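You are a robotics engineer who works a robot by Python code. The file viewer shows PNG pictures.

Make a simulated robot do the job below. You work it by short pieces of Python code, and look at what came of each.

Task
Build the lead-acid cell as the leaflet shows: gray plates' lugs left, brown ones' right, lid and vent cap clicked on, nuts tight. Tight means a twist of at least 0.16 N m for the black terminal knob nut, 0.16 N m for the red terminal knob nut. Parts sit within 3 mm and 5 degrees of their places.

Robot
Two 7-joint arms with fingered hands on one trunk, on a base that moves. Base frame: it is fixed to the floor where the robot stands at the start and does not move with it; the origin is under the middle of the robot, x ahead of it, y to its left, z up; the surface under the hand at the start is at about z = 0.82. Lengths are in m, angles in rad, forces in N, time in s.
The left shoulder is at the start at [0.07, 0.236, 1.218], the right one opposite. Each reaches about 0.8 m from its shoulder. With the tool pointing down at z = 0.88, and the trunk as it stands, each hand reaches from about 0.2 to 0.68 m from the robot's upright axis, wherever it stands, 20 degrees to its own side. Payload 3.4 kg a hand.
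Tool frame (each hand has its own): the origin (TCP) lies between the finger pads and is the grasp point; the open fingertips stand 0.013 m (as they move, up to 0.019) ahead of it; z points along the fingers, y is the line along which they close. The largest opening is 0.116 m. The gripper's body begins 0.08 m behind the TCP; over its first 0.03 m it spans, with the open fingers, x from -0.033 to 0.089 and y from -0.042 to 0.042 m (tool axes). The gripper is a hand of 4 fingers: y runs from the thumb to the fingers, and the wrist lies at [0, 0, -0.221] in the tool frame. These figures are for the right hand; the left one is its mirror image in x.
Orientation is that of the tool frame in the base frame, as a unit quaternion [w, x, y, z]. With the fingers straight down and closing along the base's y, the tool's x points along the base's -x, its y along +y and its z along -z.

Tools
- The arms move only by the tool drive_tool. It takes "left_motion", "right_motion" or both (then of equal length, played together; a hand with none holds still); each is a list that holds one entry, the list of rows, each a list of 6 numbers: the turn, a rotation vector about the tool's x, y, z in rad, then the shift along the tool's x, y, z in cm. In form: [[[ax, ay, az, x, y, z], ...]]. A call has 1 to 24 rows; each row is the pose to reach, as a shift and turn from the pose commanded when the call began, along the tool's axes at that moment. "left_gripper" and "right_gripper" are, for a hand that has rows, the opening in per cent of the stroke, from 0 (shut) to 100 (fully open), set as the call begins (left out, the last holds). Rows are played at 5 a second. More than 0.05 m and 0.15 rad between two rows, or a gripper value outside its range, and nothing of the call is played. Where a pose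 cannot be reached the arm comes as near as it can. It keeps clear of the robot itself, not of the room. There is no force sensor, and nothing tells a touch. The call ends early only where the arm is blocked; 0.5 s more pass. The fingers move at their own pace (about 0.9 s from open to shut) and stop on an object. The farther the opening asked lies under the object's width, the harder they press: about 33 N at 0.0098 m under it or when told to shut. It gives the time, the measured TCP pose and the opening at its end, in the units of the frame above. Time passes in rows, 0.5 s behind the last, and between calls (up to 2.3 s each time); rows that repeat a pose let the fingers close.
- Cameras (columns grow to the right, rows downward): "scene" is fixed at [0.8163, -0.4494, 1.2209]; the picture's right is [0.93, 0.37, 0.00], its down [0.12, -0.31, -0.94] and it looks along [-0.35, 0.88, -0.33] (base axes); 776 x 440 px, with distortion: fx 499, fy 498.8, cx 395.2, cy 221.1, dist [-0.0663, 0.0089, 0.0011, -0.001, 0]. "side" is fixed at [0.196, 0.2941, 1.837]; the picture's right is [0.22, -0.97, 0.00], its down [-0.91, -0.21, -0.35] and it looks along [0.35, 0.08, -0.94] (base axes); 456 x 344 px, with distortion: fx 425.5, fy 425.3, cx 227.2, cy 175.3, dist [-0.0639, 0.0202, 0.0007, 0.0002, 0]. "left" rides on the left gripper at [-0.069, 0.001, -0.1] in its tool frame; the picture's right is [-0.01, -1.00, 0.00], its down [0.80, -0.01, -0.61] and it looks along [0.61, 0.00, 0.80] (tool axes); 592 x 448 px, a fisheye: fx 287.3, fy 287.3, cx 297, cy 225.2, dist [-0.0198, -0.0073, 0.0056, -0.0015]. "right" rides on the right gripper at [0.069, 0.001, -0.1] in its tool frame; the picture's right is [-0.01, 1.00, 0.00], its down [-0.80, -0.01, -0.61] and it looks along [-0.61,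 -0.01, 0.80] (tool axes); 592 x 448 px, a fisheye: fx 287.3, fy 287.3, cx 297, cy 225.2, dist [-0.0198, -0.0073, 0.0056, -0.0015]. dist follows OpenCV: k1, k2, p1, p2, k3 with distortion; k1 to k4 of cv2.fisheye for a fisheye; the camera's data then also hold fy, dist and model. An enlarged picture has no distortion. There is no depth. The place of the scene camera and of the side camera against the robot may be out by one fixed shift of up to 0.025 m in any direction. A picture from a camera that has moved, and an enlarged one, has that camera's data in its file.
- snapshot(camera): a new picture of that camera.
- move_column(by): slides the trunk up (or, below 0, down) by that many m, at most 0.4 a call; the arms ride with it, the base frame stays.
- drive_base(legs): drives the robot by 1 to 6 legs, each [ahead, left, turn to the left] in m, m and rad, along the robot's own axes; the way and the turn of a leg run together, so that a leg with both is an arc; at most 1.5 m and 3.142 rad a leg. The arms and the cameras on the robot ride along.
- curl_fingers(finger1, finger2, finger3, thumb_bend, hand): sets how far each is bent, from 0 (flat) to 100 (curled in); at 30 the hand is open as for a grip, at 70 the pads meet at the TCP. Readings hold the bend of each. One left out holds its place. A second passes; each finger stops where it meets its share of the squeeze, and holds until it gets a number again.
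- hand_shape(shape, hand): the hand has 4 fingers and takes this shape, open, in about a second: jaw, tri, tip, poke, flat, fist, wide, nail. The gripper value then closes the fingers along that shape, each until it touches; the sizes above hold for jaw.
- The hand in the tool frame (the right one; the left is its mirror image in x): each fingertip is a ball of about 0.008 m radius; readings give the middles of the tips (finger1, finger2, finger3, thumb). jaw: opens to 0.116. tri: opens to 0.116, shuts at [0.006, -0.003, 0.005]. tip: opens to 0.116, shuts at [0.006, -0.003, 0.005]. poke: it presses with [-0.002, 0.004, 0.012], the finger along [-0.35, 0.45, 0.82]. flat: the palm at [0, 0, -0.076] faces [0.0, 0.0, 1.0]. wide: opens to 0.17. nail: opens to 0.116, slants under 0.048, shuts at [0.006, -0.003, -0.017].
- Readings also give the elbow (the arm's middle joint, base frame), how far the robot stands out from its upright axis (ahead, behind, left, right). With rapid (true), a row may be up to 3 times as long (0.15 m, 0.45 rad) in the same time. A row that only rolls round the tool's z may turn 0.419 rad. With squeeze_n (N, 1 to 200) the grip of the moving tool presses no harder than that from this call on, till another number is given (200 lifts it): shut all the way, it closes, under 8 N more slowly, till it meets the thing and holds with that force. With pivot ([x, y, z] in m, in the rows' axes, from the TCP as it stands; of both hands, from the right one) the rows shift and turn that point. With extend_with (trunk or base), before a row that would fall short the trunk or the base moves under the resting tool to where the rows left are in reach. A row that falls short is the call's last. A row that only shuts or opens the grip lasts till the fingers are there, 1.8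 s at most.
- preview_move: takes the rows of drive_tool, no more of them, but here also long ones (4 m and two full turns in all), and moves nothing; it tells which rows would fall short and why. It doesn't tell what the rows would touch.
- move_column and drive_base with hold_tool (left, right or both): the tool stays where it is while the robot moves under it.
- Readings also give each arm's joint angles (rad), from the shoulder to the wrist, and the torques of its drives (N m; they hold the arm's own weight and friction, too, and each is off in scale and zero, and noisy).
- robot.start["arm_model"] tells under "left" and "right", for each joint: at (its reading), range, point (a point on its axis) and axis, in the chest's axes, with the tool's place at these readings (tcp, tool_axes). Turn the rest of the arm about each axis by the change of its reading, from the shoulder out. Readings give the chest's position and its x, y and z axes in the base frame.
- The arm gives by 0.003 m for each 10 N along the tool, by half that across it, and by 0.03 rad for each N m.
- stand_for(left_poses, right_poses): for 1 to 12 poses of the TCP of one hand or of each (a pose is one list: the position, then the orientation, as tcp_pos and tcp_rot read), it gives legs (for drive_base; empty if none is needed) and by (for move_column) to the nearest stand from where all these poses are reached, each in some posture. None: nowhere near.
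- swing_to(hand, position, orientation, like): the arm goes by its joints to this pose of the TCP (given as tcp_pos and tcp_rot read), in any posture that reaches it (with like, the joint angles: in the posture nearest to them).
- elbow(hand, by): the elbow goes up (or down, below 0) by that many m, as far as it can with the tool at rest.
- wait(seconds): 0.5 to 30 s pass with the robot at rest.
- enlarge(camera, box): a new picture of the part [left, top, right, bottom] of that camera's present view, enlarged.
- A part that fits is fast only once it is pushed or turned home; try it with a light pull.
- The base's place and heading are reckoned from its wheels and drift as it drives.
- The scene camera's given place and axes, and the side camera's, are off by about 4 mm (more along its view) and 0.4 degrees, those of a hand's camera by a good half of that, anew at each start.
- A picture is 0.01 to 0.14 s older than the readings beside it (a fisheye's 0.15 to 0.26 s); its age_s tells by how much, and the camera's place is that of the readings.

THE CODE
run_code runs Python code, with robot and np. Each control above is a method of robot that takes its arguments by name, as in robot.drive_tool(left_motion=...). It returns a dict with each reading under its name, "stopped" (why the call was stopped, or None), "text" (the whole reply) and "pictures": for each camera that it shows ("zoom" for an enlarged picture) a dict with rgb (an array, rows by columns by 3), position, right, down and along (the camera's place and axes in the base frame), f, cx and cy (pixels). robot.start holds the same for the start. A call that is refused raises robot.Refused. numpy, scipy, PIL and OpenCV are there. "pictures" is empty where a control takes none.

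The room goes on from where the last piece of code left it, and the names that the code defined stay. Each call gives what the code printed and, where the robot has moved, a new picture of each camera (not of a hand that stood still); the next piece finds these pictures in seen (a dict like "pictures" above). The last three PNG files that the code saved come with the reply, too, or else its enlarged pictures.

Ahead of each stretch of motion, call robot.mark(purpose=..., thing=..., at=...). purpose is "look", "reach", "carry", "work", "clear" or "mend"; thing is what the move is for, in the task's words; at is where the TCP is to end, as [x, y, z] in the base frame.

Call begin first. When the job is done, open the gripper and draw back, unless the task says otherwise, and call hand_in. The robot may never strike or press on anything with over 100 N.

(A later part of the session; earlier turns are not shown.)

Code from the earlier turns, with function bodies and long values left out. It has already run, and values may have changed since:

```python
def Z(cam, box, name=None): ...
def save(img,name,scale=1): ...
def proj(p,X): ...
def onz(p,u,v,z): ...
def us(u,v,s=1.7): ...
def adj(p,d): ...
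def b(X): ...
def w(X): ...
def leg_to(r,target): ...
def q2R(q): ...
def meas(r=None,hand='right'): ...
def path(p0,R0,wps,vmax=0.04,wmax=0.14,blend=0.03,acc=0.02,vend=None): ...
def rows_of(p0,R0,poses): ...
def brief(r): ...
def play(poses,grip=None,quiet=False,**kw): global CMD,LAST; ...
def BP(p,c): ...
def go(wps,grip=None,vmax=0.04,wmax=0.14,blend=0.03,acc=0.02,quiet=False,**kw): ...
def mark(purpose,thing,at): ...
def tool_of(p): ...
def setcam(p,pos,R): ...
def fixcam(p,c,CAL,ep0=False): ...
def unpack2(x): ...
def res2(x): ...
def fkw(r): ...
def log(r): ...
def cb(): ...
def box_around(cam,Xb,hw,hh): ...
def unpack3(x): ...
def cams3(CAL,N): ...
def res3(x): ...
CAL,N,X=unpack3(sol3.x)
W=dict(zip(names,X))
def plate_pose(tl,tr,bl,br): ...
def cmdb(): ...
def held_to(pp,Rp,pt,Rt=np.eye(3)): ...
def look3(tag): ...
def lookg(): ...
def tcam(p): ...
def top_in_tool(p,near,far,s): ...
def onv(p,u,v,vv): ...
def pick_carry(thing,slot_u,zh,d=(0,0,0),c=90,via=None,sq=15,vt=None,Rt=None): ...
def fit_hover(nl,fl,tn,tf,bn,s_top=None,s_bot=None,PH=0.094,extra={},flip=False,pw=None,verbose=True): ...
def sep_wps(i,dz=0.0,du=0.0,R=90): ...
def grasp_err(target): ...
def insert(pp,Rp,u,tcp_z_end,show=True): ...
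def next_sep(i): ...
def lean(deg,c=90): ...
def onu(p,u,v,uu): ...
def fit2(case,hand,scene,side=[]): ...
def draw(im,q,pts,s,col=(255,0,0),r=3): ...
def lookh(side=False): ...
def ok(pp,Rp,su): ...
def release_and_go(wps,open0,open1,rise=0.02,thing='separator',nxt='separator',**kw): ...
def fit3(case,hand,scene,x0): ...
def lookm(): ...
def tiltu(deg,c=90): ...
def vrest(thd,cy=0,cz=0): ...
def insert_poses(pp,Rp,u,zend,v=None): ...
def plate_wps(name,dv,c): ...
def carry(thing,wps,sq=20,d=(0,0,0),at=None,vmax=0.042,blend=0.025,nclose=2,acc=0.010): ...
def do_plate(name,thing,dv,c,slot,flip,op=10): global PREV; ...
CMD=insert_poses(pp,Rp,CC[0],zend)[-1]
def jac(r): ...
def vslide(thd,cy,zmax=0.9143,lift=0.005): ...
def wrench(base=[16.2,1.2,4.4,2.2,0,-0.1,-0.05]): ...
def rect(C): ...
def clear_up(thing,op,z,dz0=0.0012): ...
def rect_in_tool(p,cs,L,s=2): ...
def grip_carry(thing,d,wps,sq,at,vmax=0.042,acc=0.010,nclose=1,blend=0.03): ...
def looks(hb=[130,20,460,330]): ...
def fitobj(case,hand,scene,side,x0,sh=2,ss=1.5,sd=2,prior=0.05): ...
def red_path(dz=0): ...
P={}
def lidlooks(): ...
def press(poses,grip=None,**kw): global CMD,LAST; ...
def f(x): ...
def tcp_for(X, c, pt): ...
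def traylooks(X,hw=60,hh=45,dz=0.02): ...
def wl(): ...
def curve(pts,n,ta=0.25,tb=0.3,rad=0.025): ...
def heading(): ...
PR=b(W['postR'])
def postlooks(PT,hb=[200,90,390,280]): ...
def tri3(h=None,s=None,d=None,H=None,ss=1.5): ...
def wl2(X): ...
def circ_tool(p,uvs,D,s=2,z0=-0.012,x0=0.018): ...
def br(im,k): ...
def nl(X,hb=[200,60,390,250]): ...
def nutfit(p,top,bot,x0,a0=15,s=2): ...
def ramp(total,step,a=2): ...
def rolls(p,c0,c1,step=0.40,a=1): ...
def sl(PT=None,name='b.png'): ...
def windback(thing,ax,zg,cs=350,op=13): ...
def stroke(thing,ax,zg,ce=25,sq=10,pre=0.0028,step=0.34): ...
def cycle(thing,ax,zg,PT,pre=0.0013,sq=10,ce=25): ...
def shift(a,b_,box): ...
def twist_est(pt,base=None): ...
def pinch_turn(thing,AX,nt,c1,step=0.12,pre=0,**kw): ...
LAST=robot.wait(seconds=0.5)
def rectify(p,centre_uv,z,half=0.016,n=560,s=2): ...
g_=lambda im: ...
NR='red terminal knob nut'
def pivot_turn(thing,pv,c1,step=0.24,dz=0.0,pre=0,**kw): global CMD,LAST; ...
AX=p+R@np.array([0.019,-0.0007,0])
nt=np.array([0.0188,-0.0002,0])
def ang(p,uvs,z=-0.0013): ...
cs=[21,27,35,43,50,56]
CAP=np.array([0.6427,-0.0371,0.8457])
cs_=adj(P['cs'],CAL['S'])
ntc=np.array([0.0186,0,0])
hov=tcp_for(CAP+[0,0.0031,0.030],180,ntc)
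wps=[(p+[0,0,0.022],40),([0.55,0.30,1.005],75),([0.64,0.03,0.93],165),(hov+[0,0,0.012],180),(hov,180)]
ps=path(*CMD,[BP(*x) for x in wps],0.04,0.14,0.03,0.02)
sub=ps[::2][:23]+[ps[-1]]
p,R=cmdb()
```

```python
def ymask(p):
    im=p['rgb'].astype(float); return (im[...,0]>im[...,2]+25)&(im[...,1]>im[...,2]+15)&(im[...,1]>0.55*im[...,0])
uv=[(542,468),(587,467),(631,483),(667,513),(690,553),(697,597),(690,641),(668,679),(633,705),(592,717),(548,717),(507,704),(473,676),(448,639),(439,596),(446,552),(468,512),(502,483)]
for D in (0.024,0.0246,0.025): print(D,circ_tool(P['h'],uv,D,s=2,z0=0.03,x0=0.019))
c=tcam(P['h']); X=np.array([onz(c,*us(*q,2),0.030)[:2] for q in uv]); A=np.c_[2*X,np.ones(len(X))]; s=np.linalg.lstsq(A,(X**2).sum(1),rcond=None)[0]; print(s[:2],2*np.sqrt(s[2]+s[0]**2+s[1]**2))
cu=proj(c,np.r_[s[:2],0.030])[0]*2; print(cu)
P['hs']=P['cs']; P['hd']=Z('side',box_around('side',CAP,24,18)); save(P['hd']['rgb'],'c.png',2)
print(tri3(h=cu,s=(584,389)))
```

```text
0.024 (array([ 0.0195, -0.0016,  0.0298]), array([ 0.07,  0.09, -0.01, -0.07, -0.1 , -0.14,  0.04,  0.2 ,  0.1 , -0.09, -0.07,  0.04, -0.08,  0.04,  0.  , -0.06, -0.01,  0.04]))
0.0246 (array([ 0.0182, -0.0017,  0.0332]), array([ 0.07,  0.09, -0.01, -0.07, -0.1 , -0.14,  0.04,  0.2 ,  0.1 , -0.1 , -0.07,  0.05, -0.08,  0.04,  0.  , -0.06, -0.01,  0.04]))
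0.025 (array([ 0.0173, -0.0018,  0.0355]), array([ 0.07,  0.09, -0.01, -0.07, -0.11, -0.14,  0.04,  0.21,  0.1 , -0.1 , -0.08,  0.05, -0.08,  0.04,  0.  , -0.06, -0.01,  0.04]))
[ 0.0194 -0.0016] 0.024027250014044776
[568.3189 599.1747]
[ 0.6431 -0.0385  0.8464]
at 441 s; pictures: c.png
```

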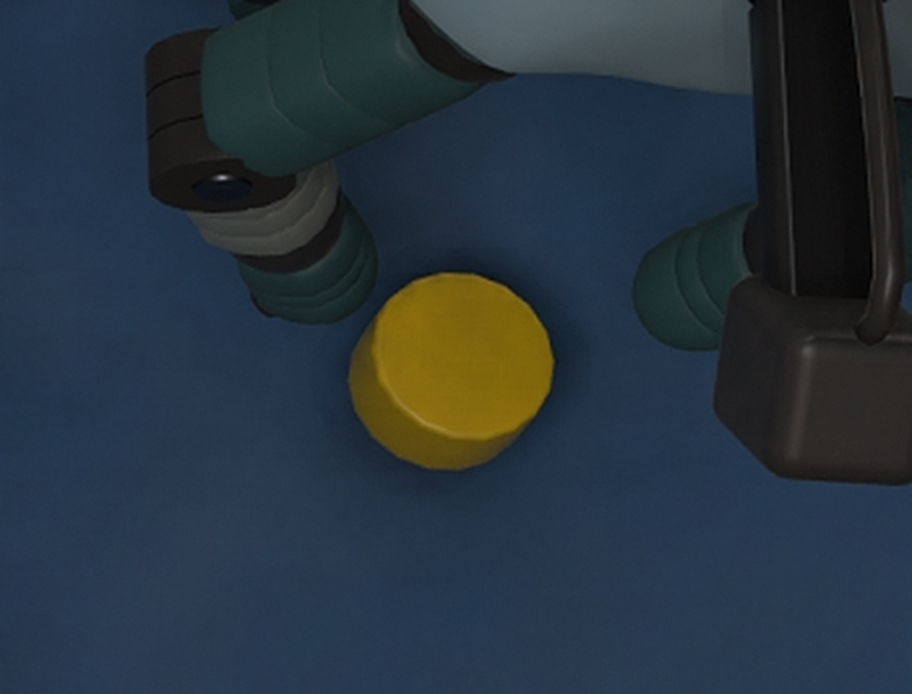

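```python
p,R=cmdb(); pg=p+R@np.array([0.0008,-0.0014,0.0310]); print(pg)
mark('reach','yellow vent cap',pg)
go([(pg+[0,0,0.012],180),(pg,180)],vmax=0.012,acc=0.006,blend=0.006)
P['h']=Z('right',[200,60,390,250]); save(br(P['h']['rgb'],1.5),'a.png',2)
P['cs']=Z('scene',box_around('scene',CAP+[0,0,0.0],36,24)); save(br(P['cs']['rgb'],1.5),'c.png',1.5)
print('cam tool',b(tool_of(P['h'])[0]),'minus cmd',b(tool_of(P['h'])[0]-CMD[0]), 'meas-cmd',b(meas()[0]-CMD[0]),LAST['right_fingertips'])
```

```text
[ 0.6605 -0.0354  0.8447]
t 442.2 stop None tcp [ 0.6613 -0.0388  0.8439] c 179.79 zax [-0.006   0.0005 -1.    ] gap 0.0333 q [0.805, 1.972, -1.66, 1.655, 1.885, -0.771, -1.072] tq [0.64, 7.41, 2.55, -0.69, -0.1, -0.04, -0.02] elb [ 0.4568 -0.118   1.281 ] chest z 1.2252
cam tool [ 0.6604 -0.0386  0.844 ] minus cmd [-0.0001 -0.0032 -0.0007] meas-cmd [ 0.0008 -0.0034 -0.0008] [[0.0192, 0.0241, 0.003], [-0.0191, 0.0243, 0.004], [-0.019, -0.0252, 0.0047], [0.0185, -0.0247, 0.0053]]
at 442 s; pictures: scene, right, side, a.png, c.png
```

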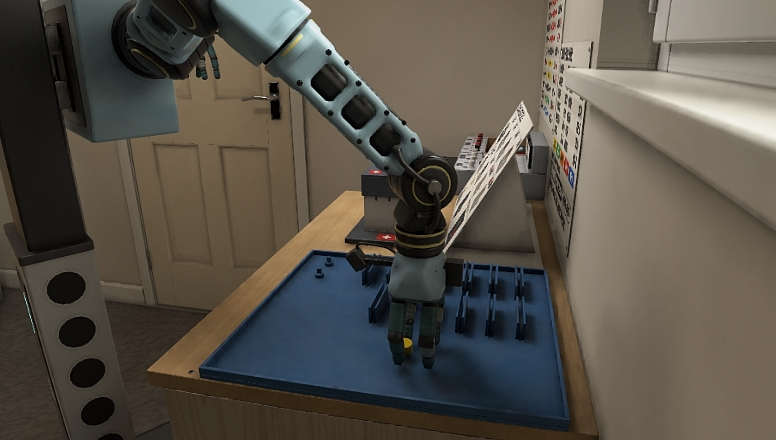

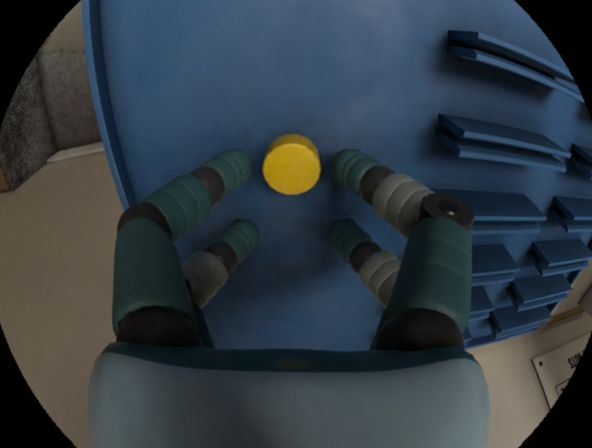

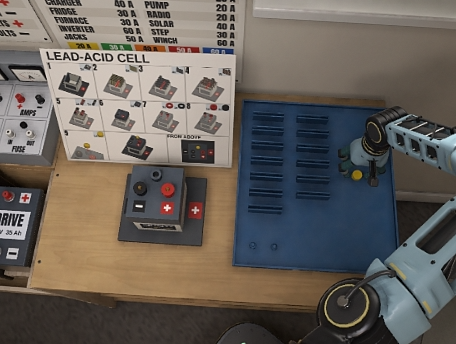

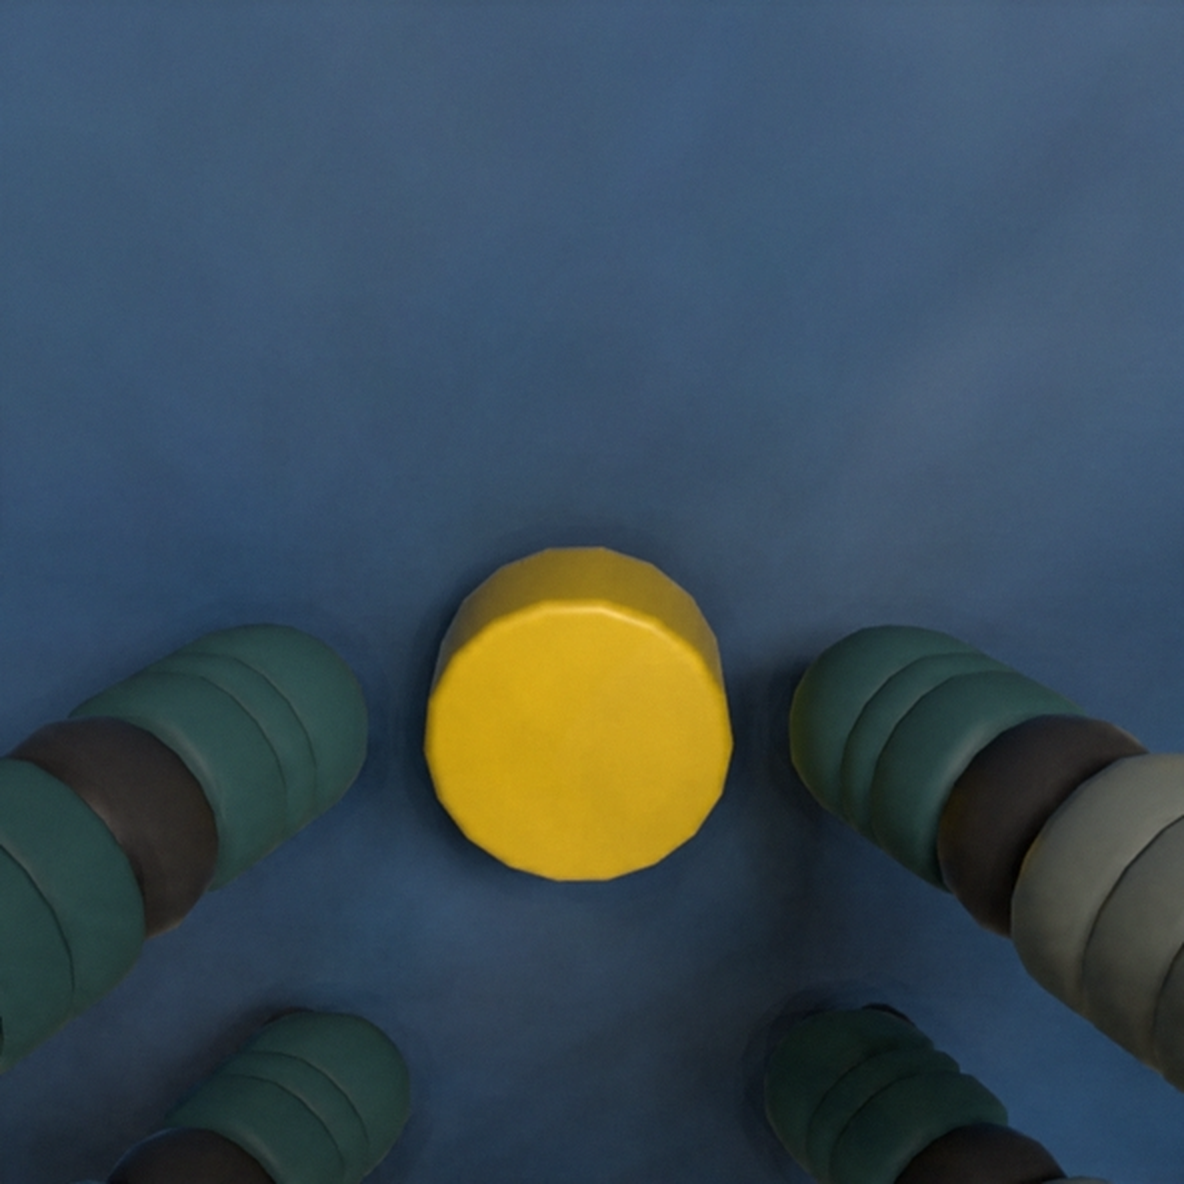

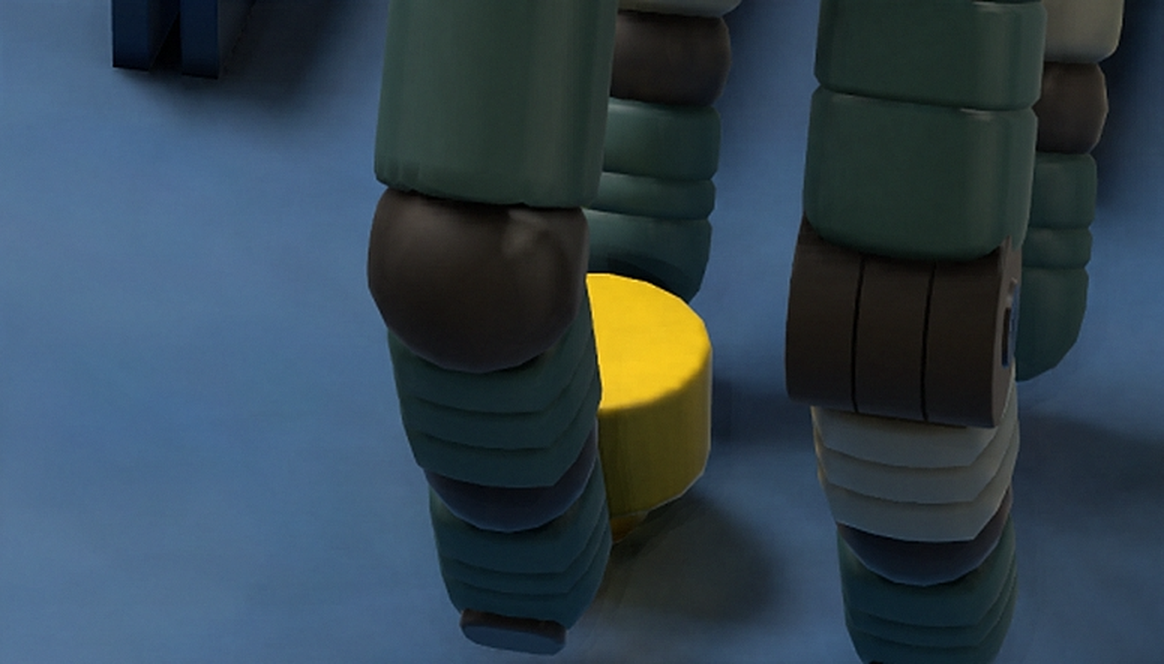

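```python
uv=[(550,600),(604,600),(655,620),(698,654),(724,698),(733,747),(724,795),(697,837),(655,867),(605,881),(553,880),(504,865),(464,835),(435,794),(424,746),(434,697),(460,652),(501,617)]
print(circ_tool(P['h'],uv,0.024,s=2,z0=0.0,x0=0.019))
p,R=cmdb()
mark('carry','yellow vent cap',p+[0,0,0.02])
play([BP(p,180)]*3+[BP(p+[0,0,z],180) for z in (0.002,0.007,0.014,0.02)],grip=0,squeeze_n=16)
P['h']=Z('right',[200,60,390,250]); save(br(P['h']['rgb'],1.5),'a.png',2)
P['cs']=Z('scene',box_around('scene',CAP+[0,0,0.014],36,24)); save(br(P['cs']['rgb'],1.5),'b.png',1.5)
P['hd']=Z('side',box_around('side',CAP+[0,0,0.014],24,18)); save(br(P['hd']['rgb'],1.5),'c.png',2)
print(LAST['right_fingertips'])
```

```text
(array([ 0.0185, -0.0003,  0.0009]), array([ 0.16,  0.15, -0.08, -0.1 , -0.14, -0.07,  0.06,  0.14,  0.09, -0.05, -0.1 ,  0.02, -0.02,  0.06,  0.03, -0.17, -0.1 ,  0.1 ]))
t 444.5 stop None tcp [ 0.6603 -0.038   0.8645] c 179.78 zax [-0.0061 -0.0015 -1.    ] gap 0.0106 q [0.806, 2.023, -1.62, 1.695, 1.88, -0.815, -1.066] tq [1.51, 7.67, 3.04, -0.32, 0.13, -0.31, -0.07] elb [ 0.4497 -0.123   1.2876] chest z 1.2252
[[0.0195, 0.019, 0.0044], [-0.0189, 0.0059, 0.0041], [-0.0192, -0.0043, 0.0038], [0.0195, -0.015, 0.0036]]
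at 444 s; pictures: scene, right, side, a.png, b.png, c.png
```

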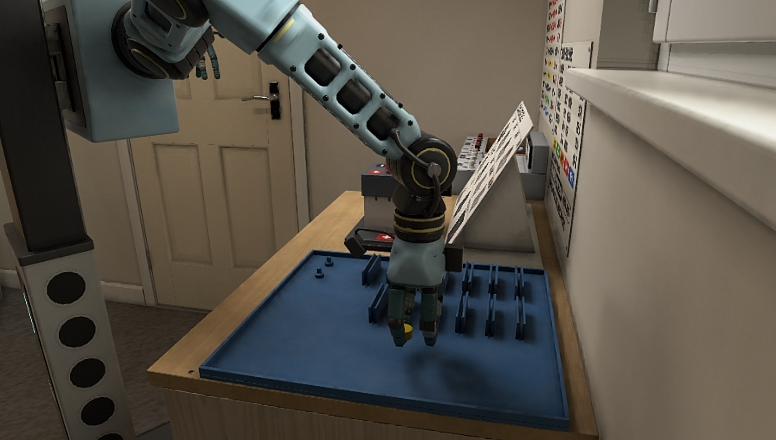

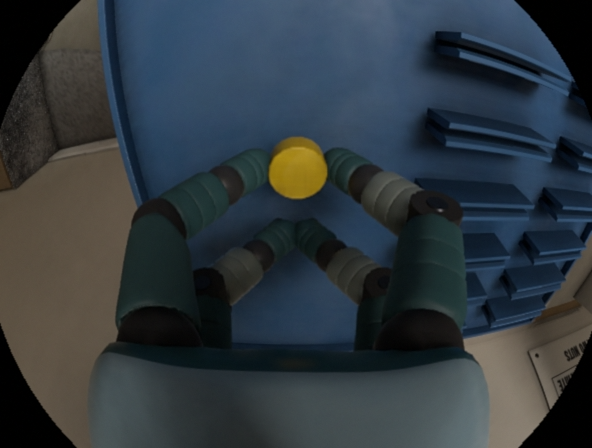

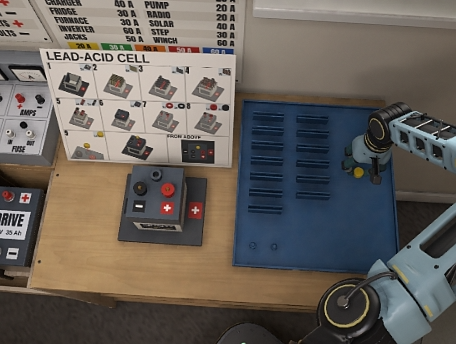

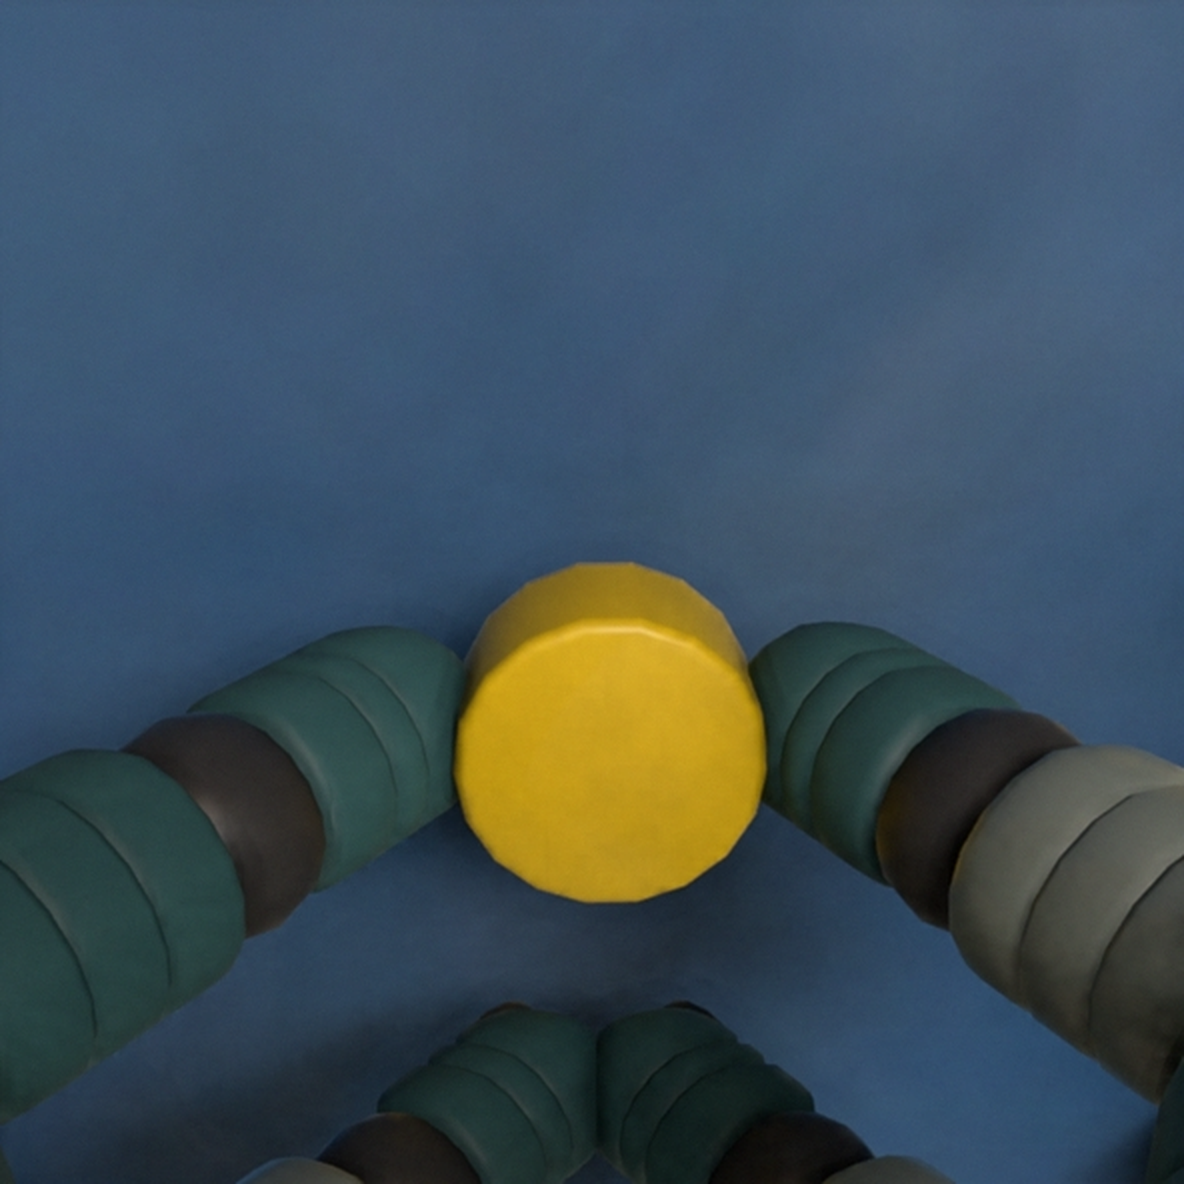

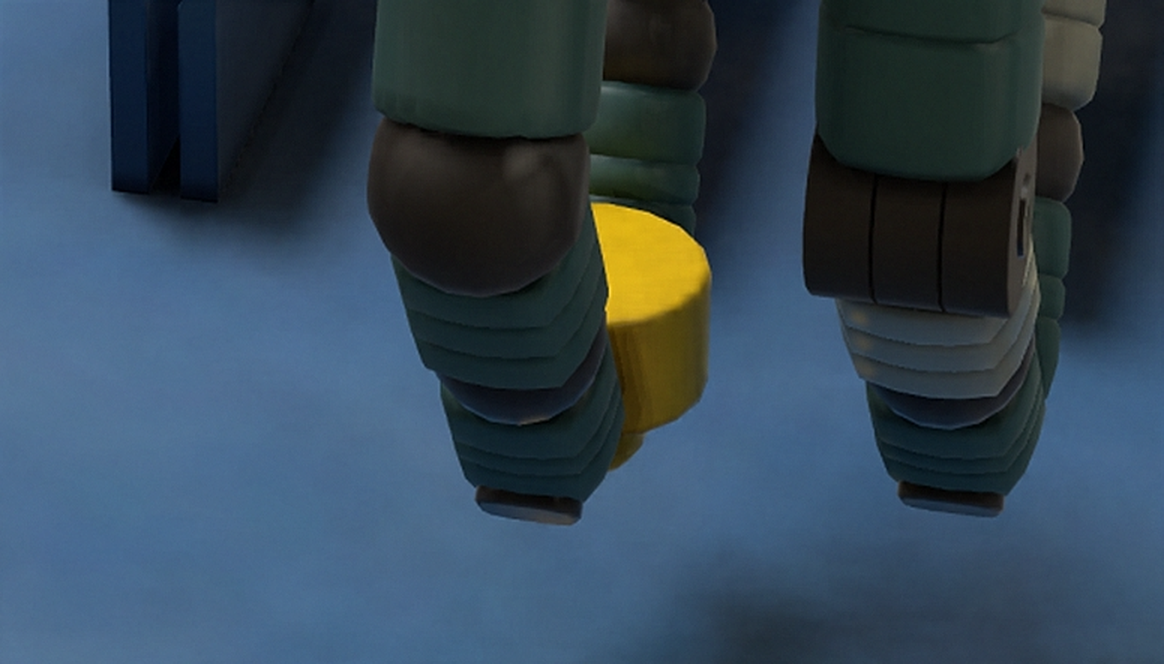

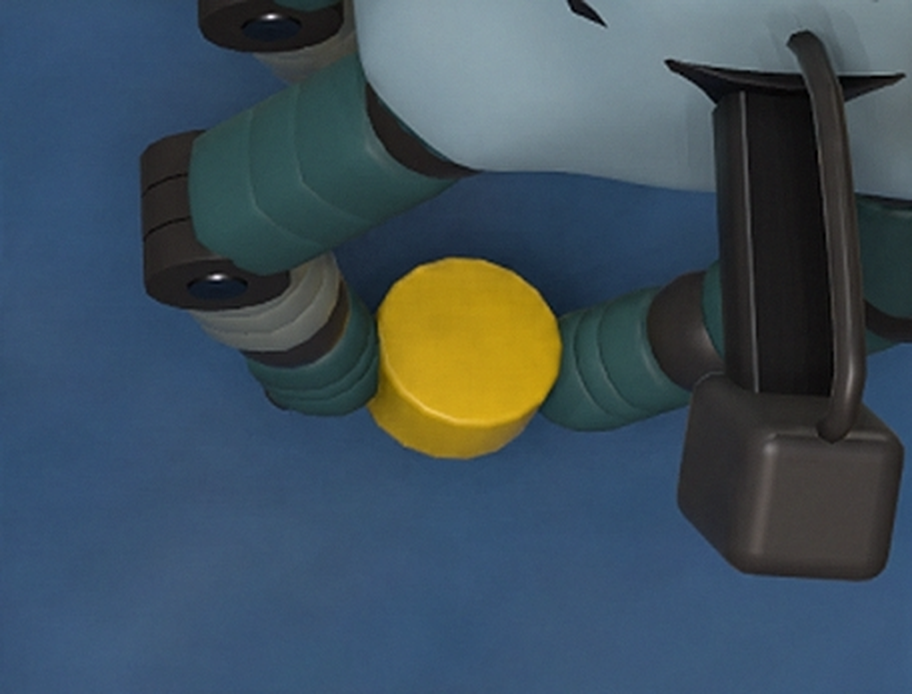

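```python
uv=[(580,619),(634,618),(686,636),(729,670),(757,714),(767,765),(759,813),(733,856),(691,886),(640,902),(587,902),(537,887),(496,856),(467,816),(454,767),(463,717),(489,672),(530,638)]
ct,res=circ_tool(P['h'],uv,0.024,s=2,z0=0.0,x0=0.019); print(ct,res)
BOSS=np.array([0.564,0.4310,0.976])
hov=tcp_for(BOSS+[0,0.0035,0.040],180,ct); print(hov)
p,R=cmdb()
mark('carry','yellow vent cap',hov)
go([(p+[-0.004,0.012,0.04],180),([0.60,0.28,1.03],180),(hov+[0,-0.02,0.012],180),(hov,180)],vmax=0.04,acc=0.012)
BASE=np.array(LAST['right_joint torques'])
postlooks(BOSS+[0,0,0.012],hb=[200,60,390,250]); print('meas-cmd',b(meas()[0]-CMD[0]))
```

```text
[ 0.0181  0.0022 -0.0017] [ 0.19  0.15 -0.04 -0.2  -0.22 -0.14  0.07  0.24  0.13  0.03 -0.04 -0.02 -0.16 -0.07  0.02 -0.06  0.    0.09]
[0.5821 0.4323 1.0143]
t 448.8 stop None tcp [0.5808 0.4314 1.0142] c 179.78 zax [-0.0061 -0.0015 -1.    ] gap 0.0105 q [1.196, 0.824, -0.986, 1.496, 1.29, -1.843, -0.045] tq [16.58, 2.19, 3.9, 2.88, 0.08, 0.01, -0.1] elb [0.5391 0.1358 1.1651] chest z 1.2229
cam tool [0.5807 0.4303 1.014 ] minus cmd [-0.0014 -0.002  -0.0003]
meas-cmd [-0.0013 -0.0009 -0.0001]
at 449 s; pictures: scene, right, side, a.png, b.png, c.png
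```

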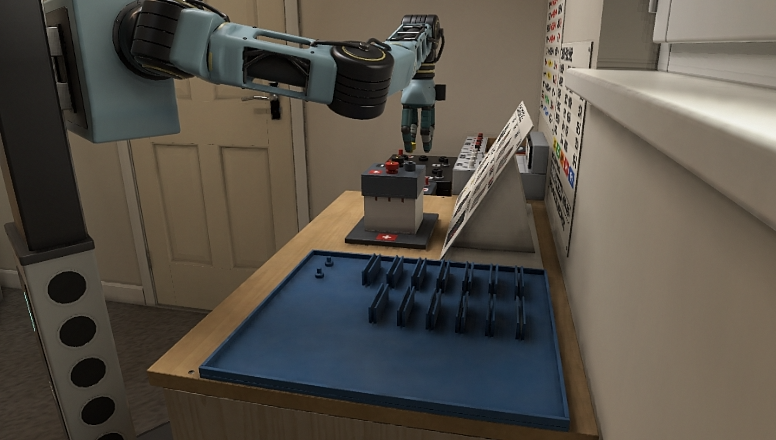

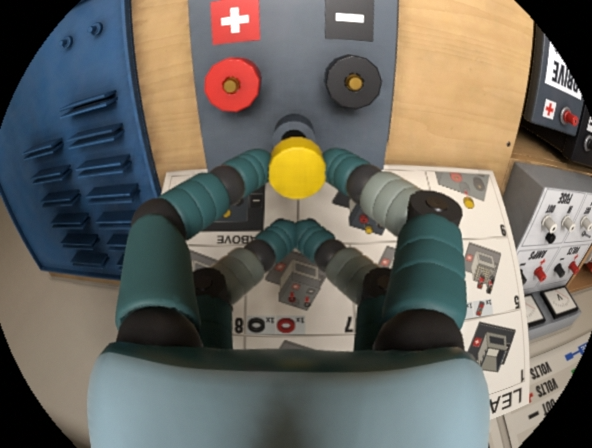

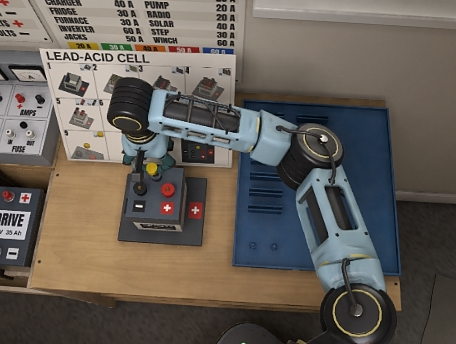

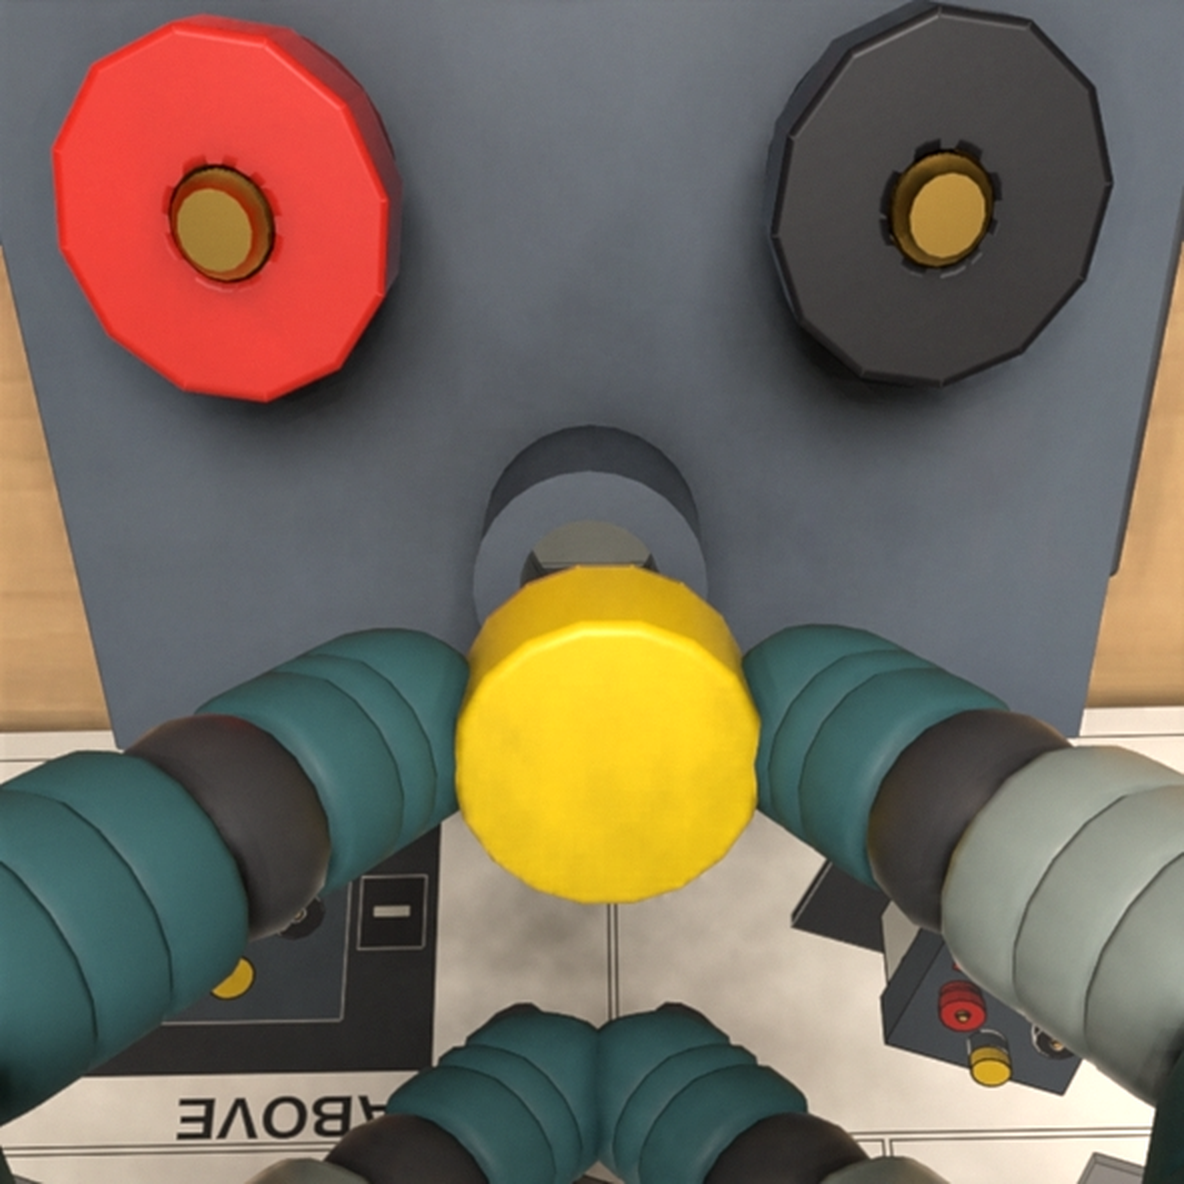

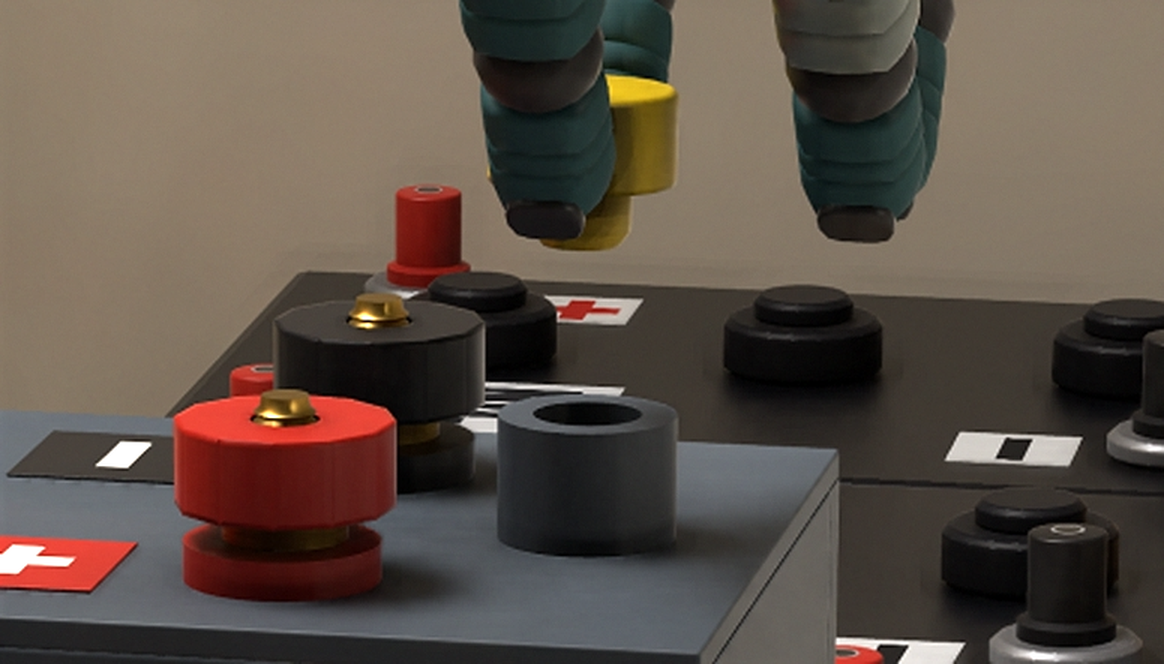

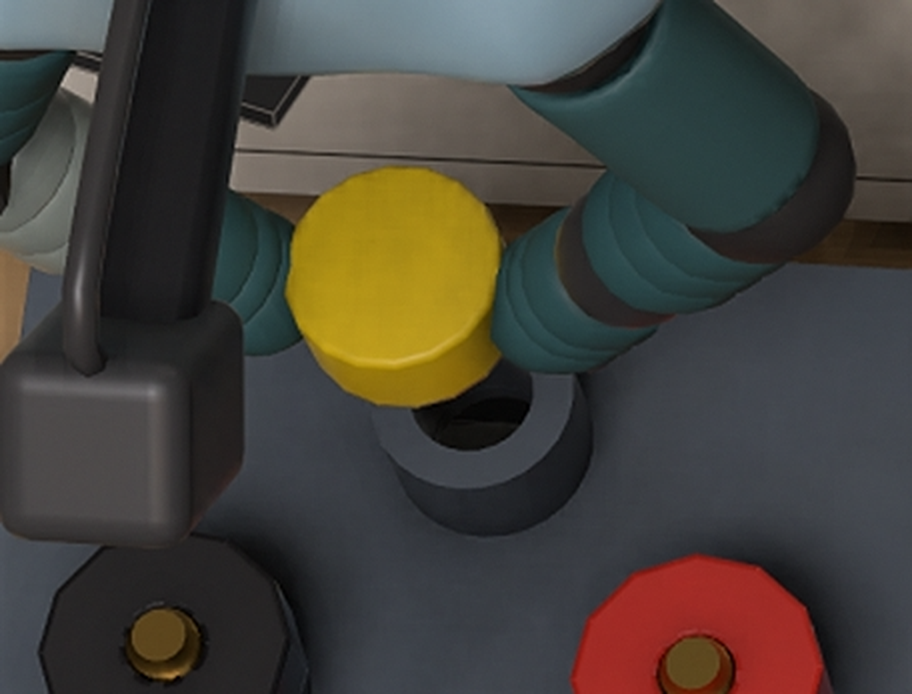

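```python
uvc=[(580,622),(634,621),(685,639),(727,672),(690,886),(638,902),(585,902),(535,886),(494,855),(466,815),(456,767),(489,674),(530,641),(731,856)]
ct,res=circ_tool(P['h'],uvc,0.024,s=2,z0=0.0,x0=0.019); print('cap',ct,res)
uvb=[(590,471),(555,476),(625,476),(520,494),(660,494),(494,521),(686,521),(478,555),(702,555),(474,585),(707,585),(477,615)]
for D in (0.023,0.0233,0.024): print('boss',D,circ_tool(P['h'],uvb,D,s=2,z0=0.038,x0=0.019))
c=tcam(P['h'])
for z in (0.038,):
    X=np.array([onz(c,*us(*q,2),z)[:2] for q in uvb]); A=np.c_[2*X,np.ones(len(X))]; s=np.linalg.lstsq(A,(X**2).sum(1),rcond=None)[0]; print(z,s[:2],2*np.sqrt(s[2]+s[0]**2+s[1]**2))
hb_=proj(c,np.r_[s[:2],0.038])[0]*2; hc_=proj(c,ct)[0]*2
Xb=tri3(h=hb_,s=(587,413),d=(473,393)); Xc=tri3(h=hc_,s=(583,89),d=(396,268))
print(Xb,Xc,Xc-Xb)
print(tri3(s=(587,413),d=(473,393))-tri3(s=(583,89),d=(396,268)))
Sq=adj(P['hs'],CAL['S']); print(proj(Sq,w(Xb))*1.5,proj(Sq,w(Xb+[0,0,0.02]))*1.5,proj(Sq,w(Xb+[0,0,0.04]))*1.5)
```

```text
cap [ 0.0176  0.0022 -0.001 ] [ 0.14  0.1  -0.1  -0.26  0.09 -0.02 -0.03 -0.03 -0.08  0.   -0.06  0.04  0.06  0.15]
boss 0.023 (array([0.0168, 0.0003, 0.0393]), array([ 0.01,  0.02,  0.05, -0.02,  0.02, -0.04, -0.02, -0.03, -0.05, -0.04,  0.01,  0.08]))
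boss 0.0233 (array([0.0161, 0.0002, 0.0412]), array([ 0.01,  0.02,  0.05, -0.02,  0.02, -0.04, -0.02, -0.04, -0.05, -0.04,  0.01,  0.08]))
boss 0.024 (array([0.0144, 0.0002, 0.0456]), array([ 0.01,  0.02,  0.05, -0.02,  0.02, -0.04, -0.02, -0.04, -0.05, -0.04,  0.01,  0.08]))
0.038 [0.0173 0.0003] 0.022789713088402927
[0.5638 0.4306 0.9759] [0.5626 0.4324 1.0169] [-0.0012  0.0018  0.041 ]
[ 0.0013 -0.0016 -0.0411]
[[583.8    413.8482]] [[585.4915 258.5523]] [[587.2046 101.2715]]
at 449 s; pictures: none, as the robot has not moved
```

```python
p,R=cmdb(); p1=p+[0.0007,-0.0012,-0.017]
mark('carry','yellow vent cap',p1)
go([(p1,180)],vmax=0.008,acc=0.005)
BASE=np.array(LAST['right_joint torques'])
postlooks(BOSS+[0,0,0.012],hb=[200,60,390,250]); print('meas-cmd',b(meas()[0]-CMD[0]))
```

```text
t 450.0 stop None tcp [0.5826 0.4291 0.9988] c 179.78 zax [-0.0061 -0.0015 -1.    ] gap 0.0105 q [1.162, 0.834, -0.993, 1.501, 1.278, -1.808, -0.051] tq [16.56, 2.04, 3.84, 2.58, 0.0, -0.02, -0.09] elb [0.539  0.1311 1.1559] chest z 1.2229
cam tool [0.5819 0.4267 0.9962] minus cmd [-0.0008 -0.0044 -0.0011]
meas-cmd [-0.0002 -0.002   0.0015]
at 450 s; pictures: scene, right, side, a.png, b.png, c.png
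```

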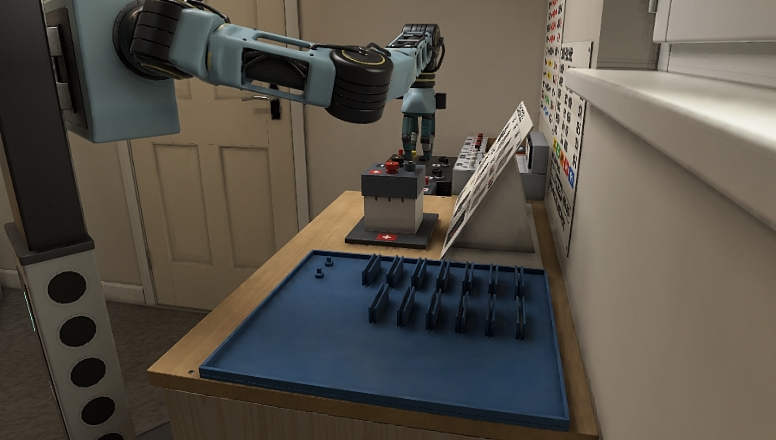

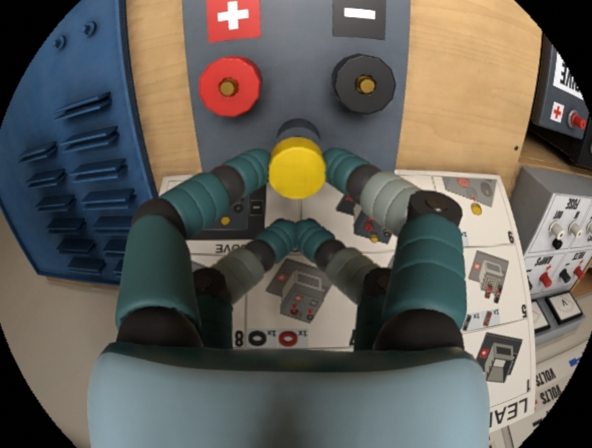

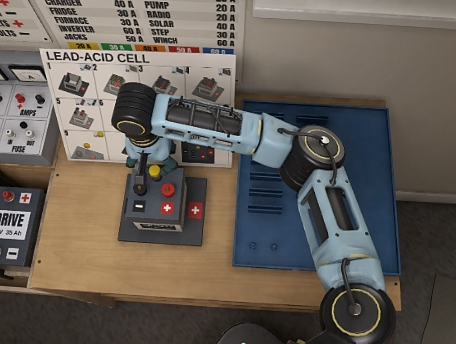

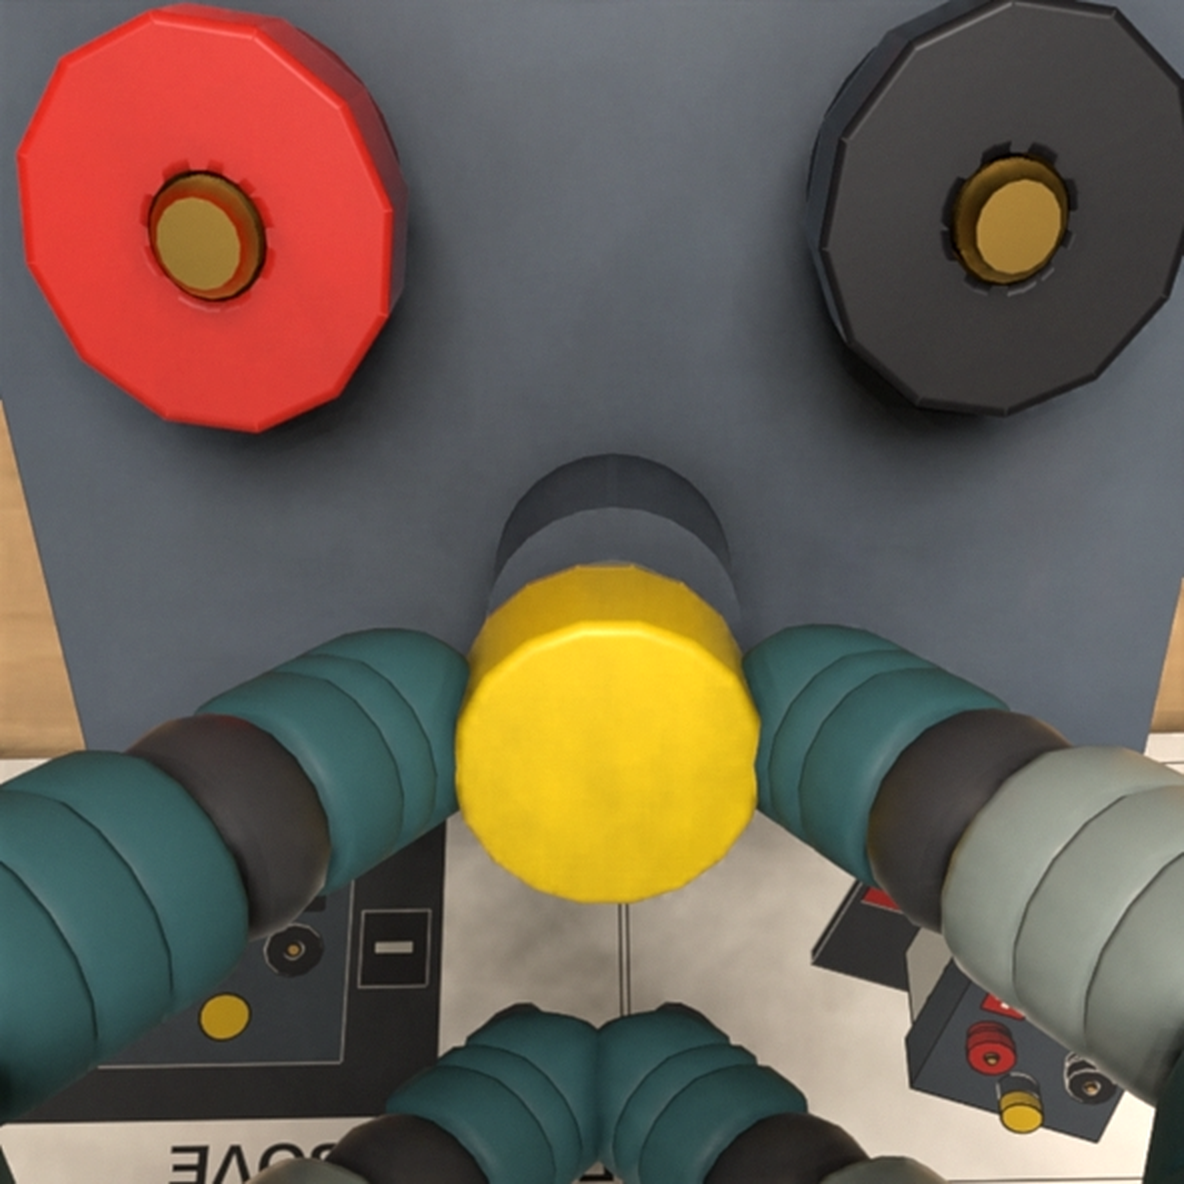

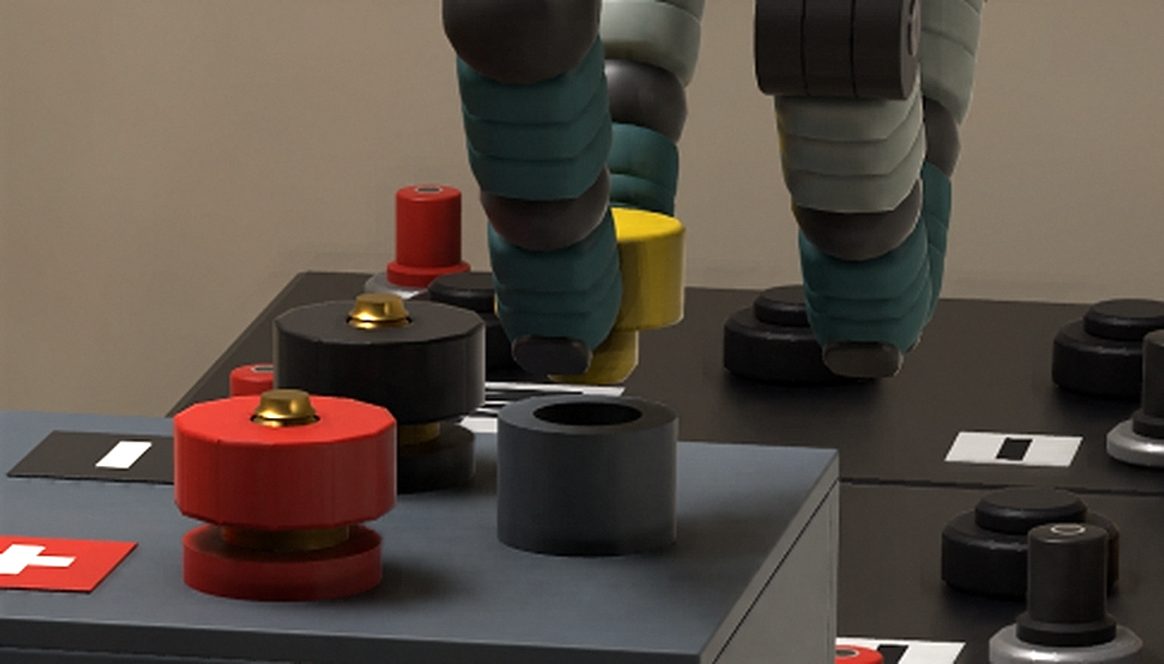

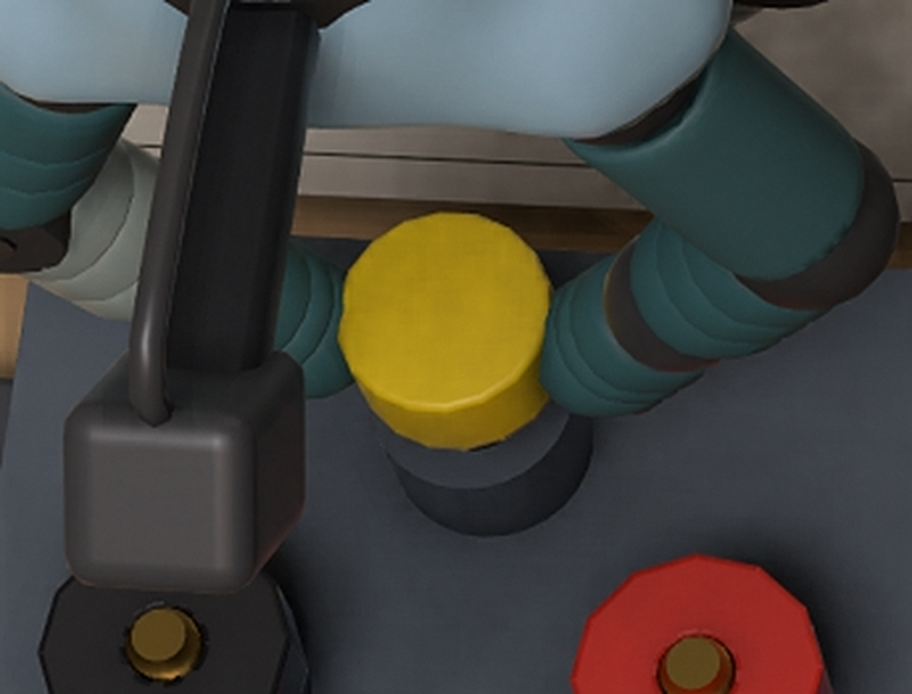

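```python
p,R=cmdb(); p1=p+[-0.0006,0.0005,0]
mark('carry','yellow vent cap',p1+[0,0,-0.010])
press([BP(p1+[0,0,-z],180) for z in (0.001,0.003,0.0055,0.008,0.010)])
postlooks(BOSS+[0,0,0.012],hb=[200,60,390,250])
```

```text
t 451.5 stop None tcp [0.5812 0.4283 0.9869] c 179.79 zax [-0.006   0.0005 -1.    ] gap 0.0105 q [1.141, 0.836, -0.998, 1.503, 1.267, -1.784, -0.052] tq [15.4, 2.4, 3.83, 2.86, 0.09, -0.59, -0.05] elb [0.5401 0.1303 1.152 ] chest z 1.2229
meas-cmd [-1.0109 -3.2827 -0.4026] wrench [-2.5476 -4.472  -0.6709  0.6257 -0.1838 -0.1019]
cam tool [0.5827 0.4283 0.9864] minus cmd [ 0.0005 -0.0033 -0.0009]
at 451 s; pictures: scene, right, side, a.png, b.png, c.png
```

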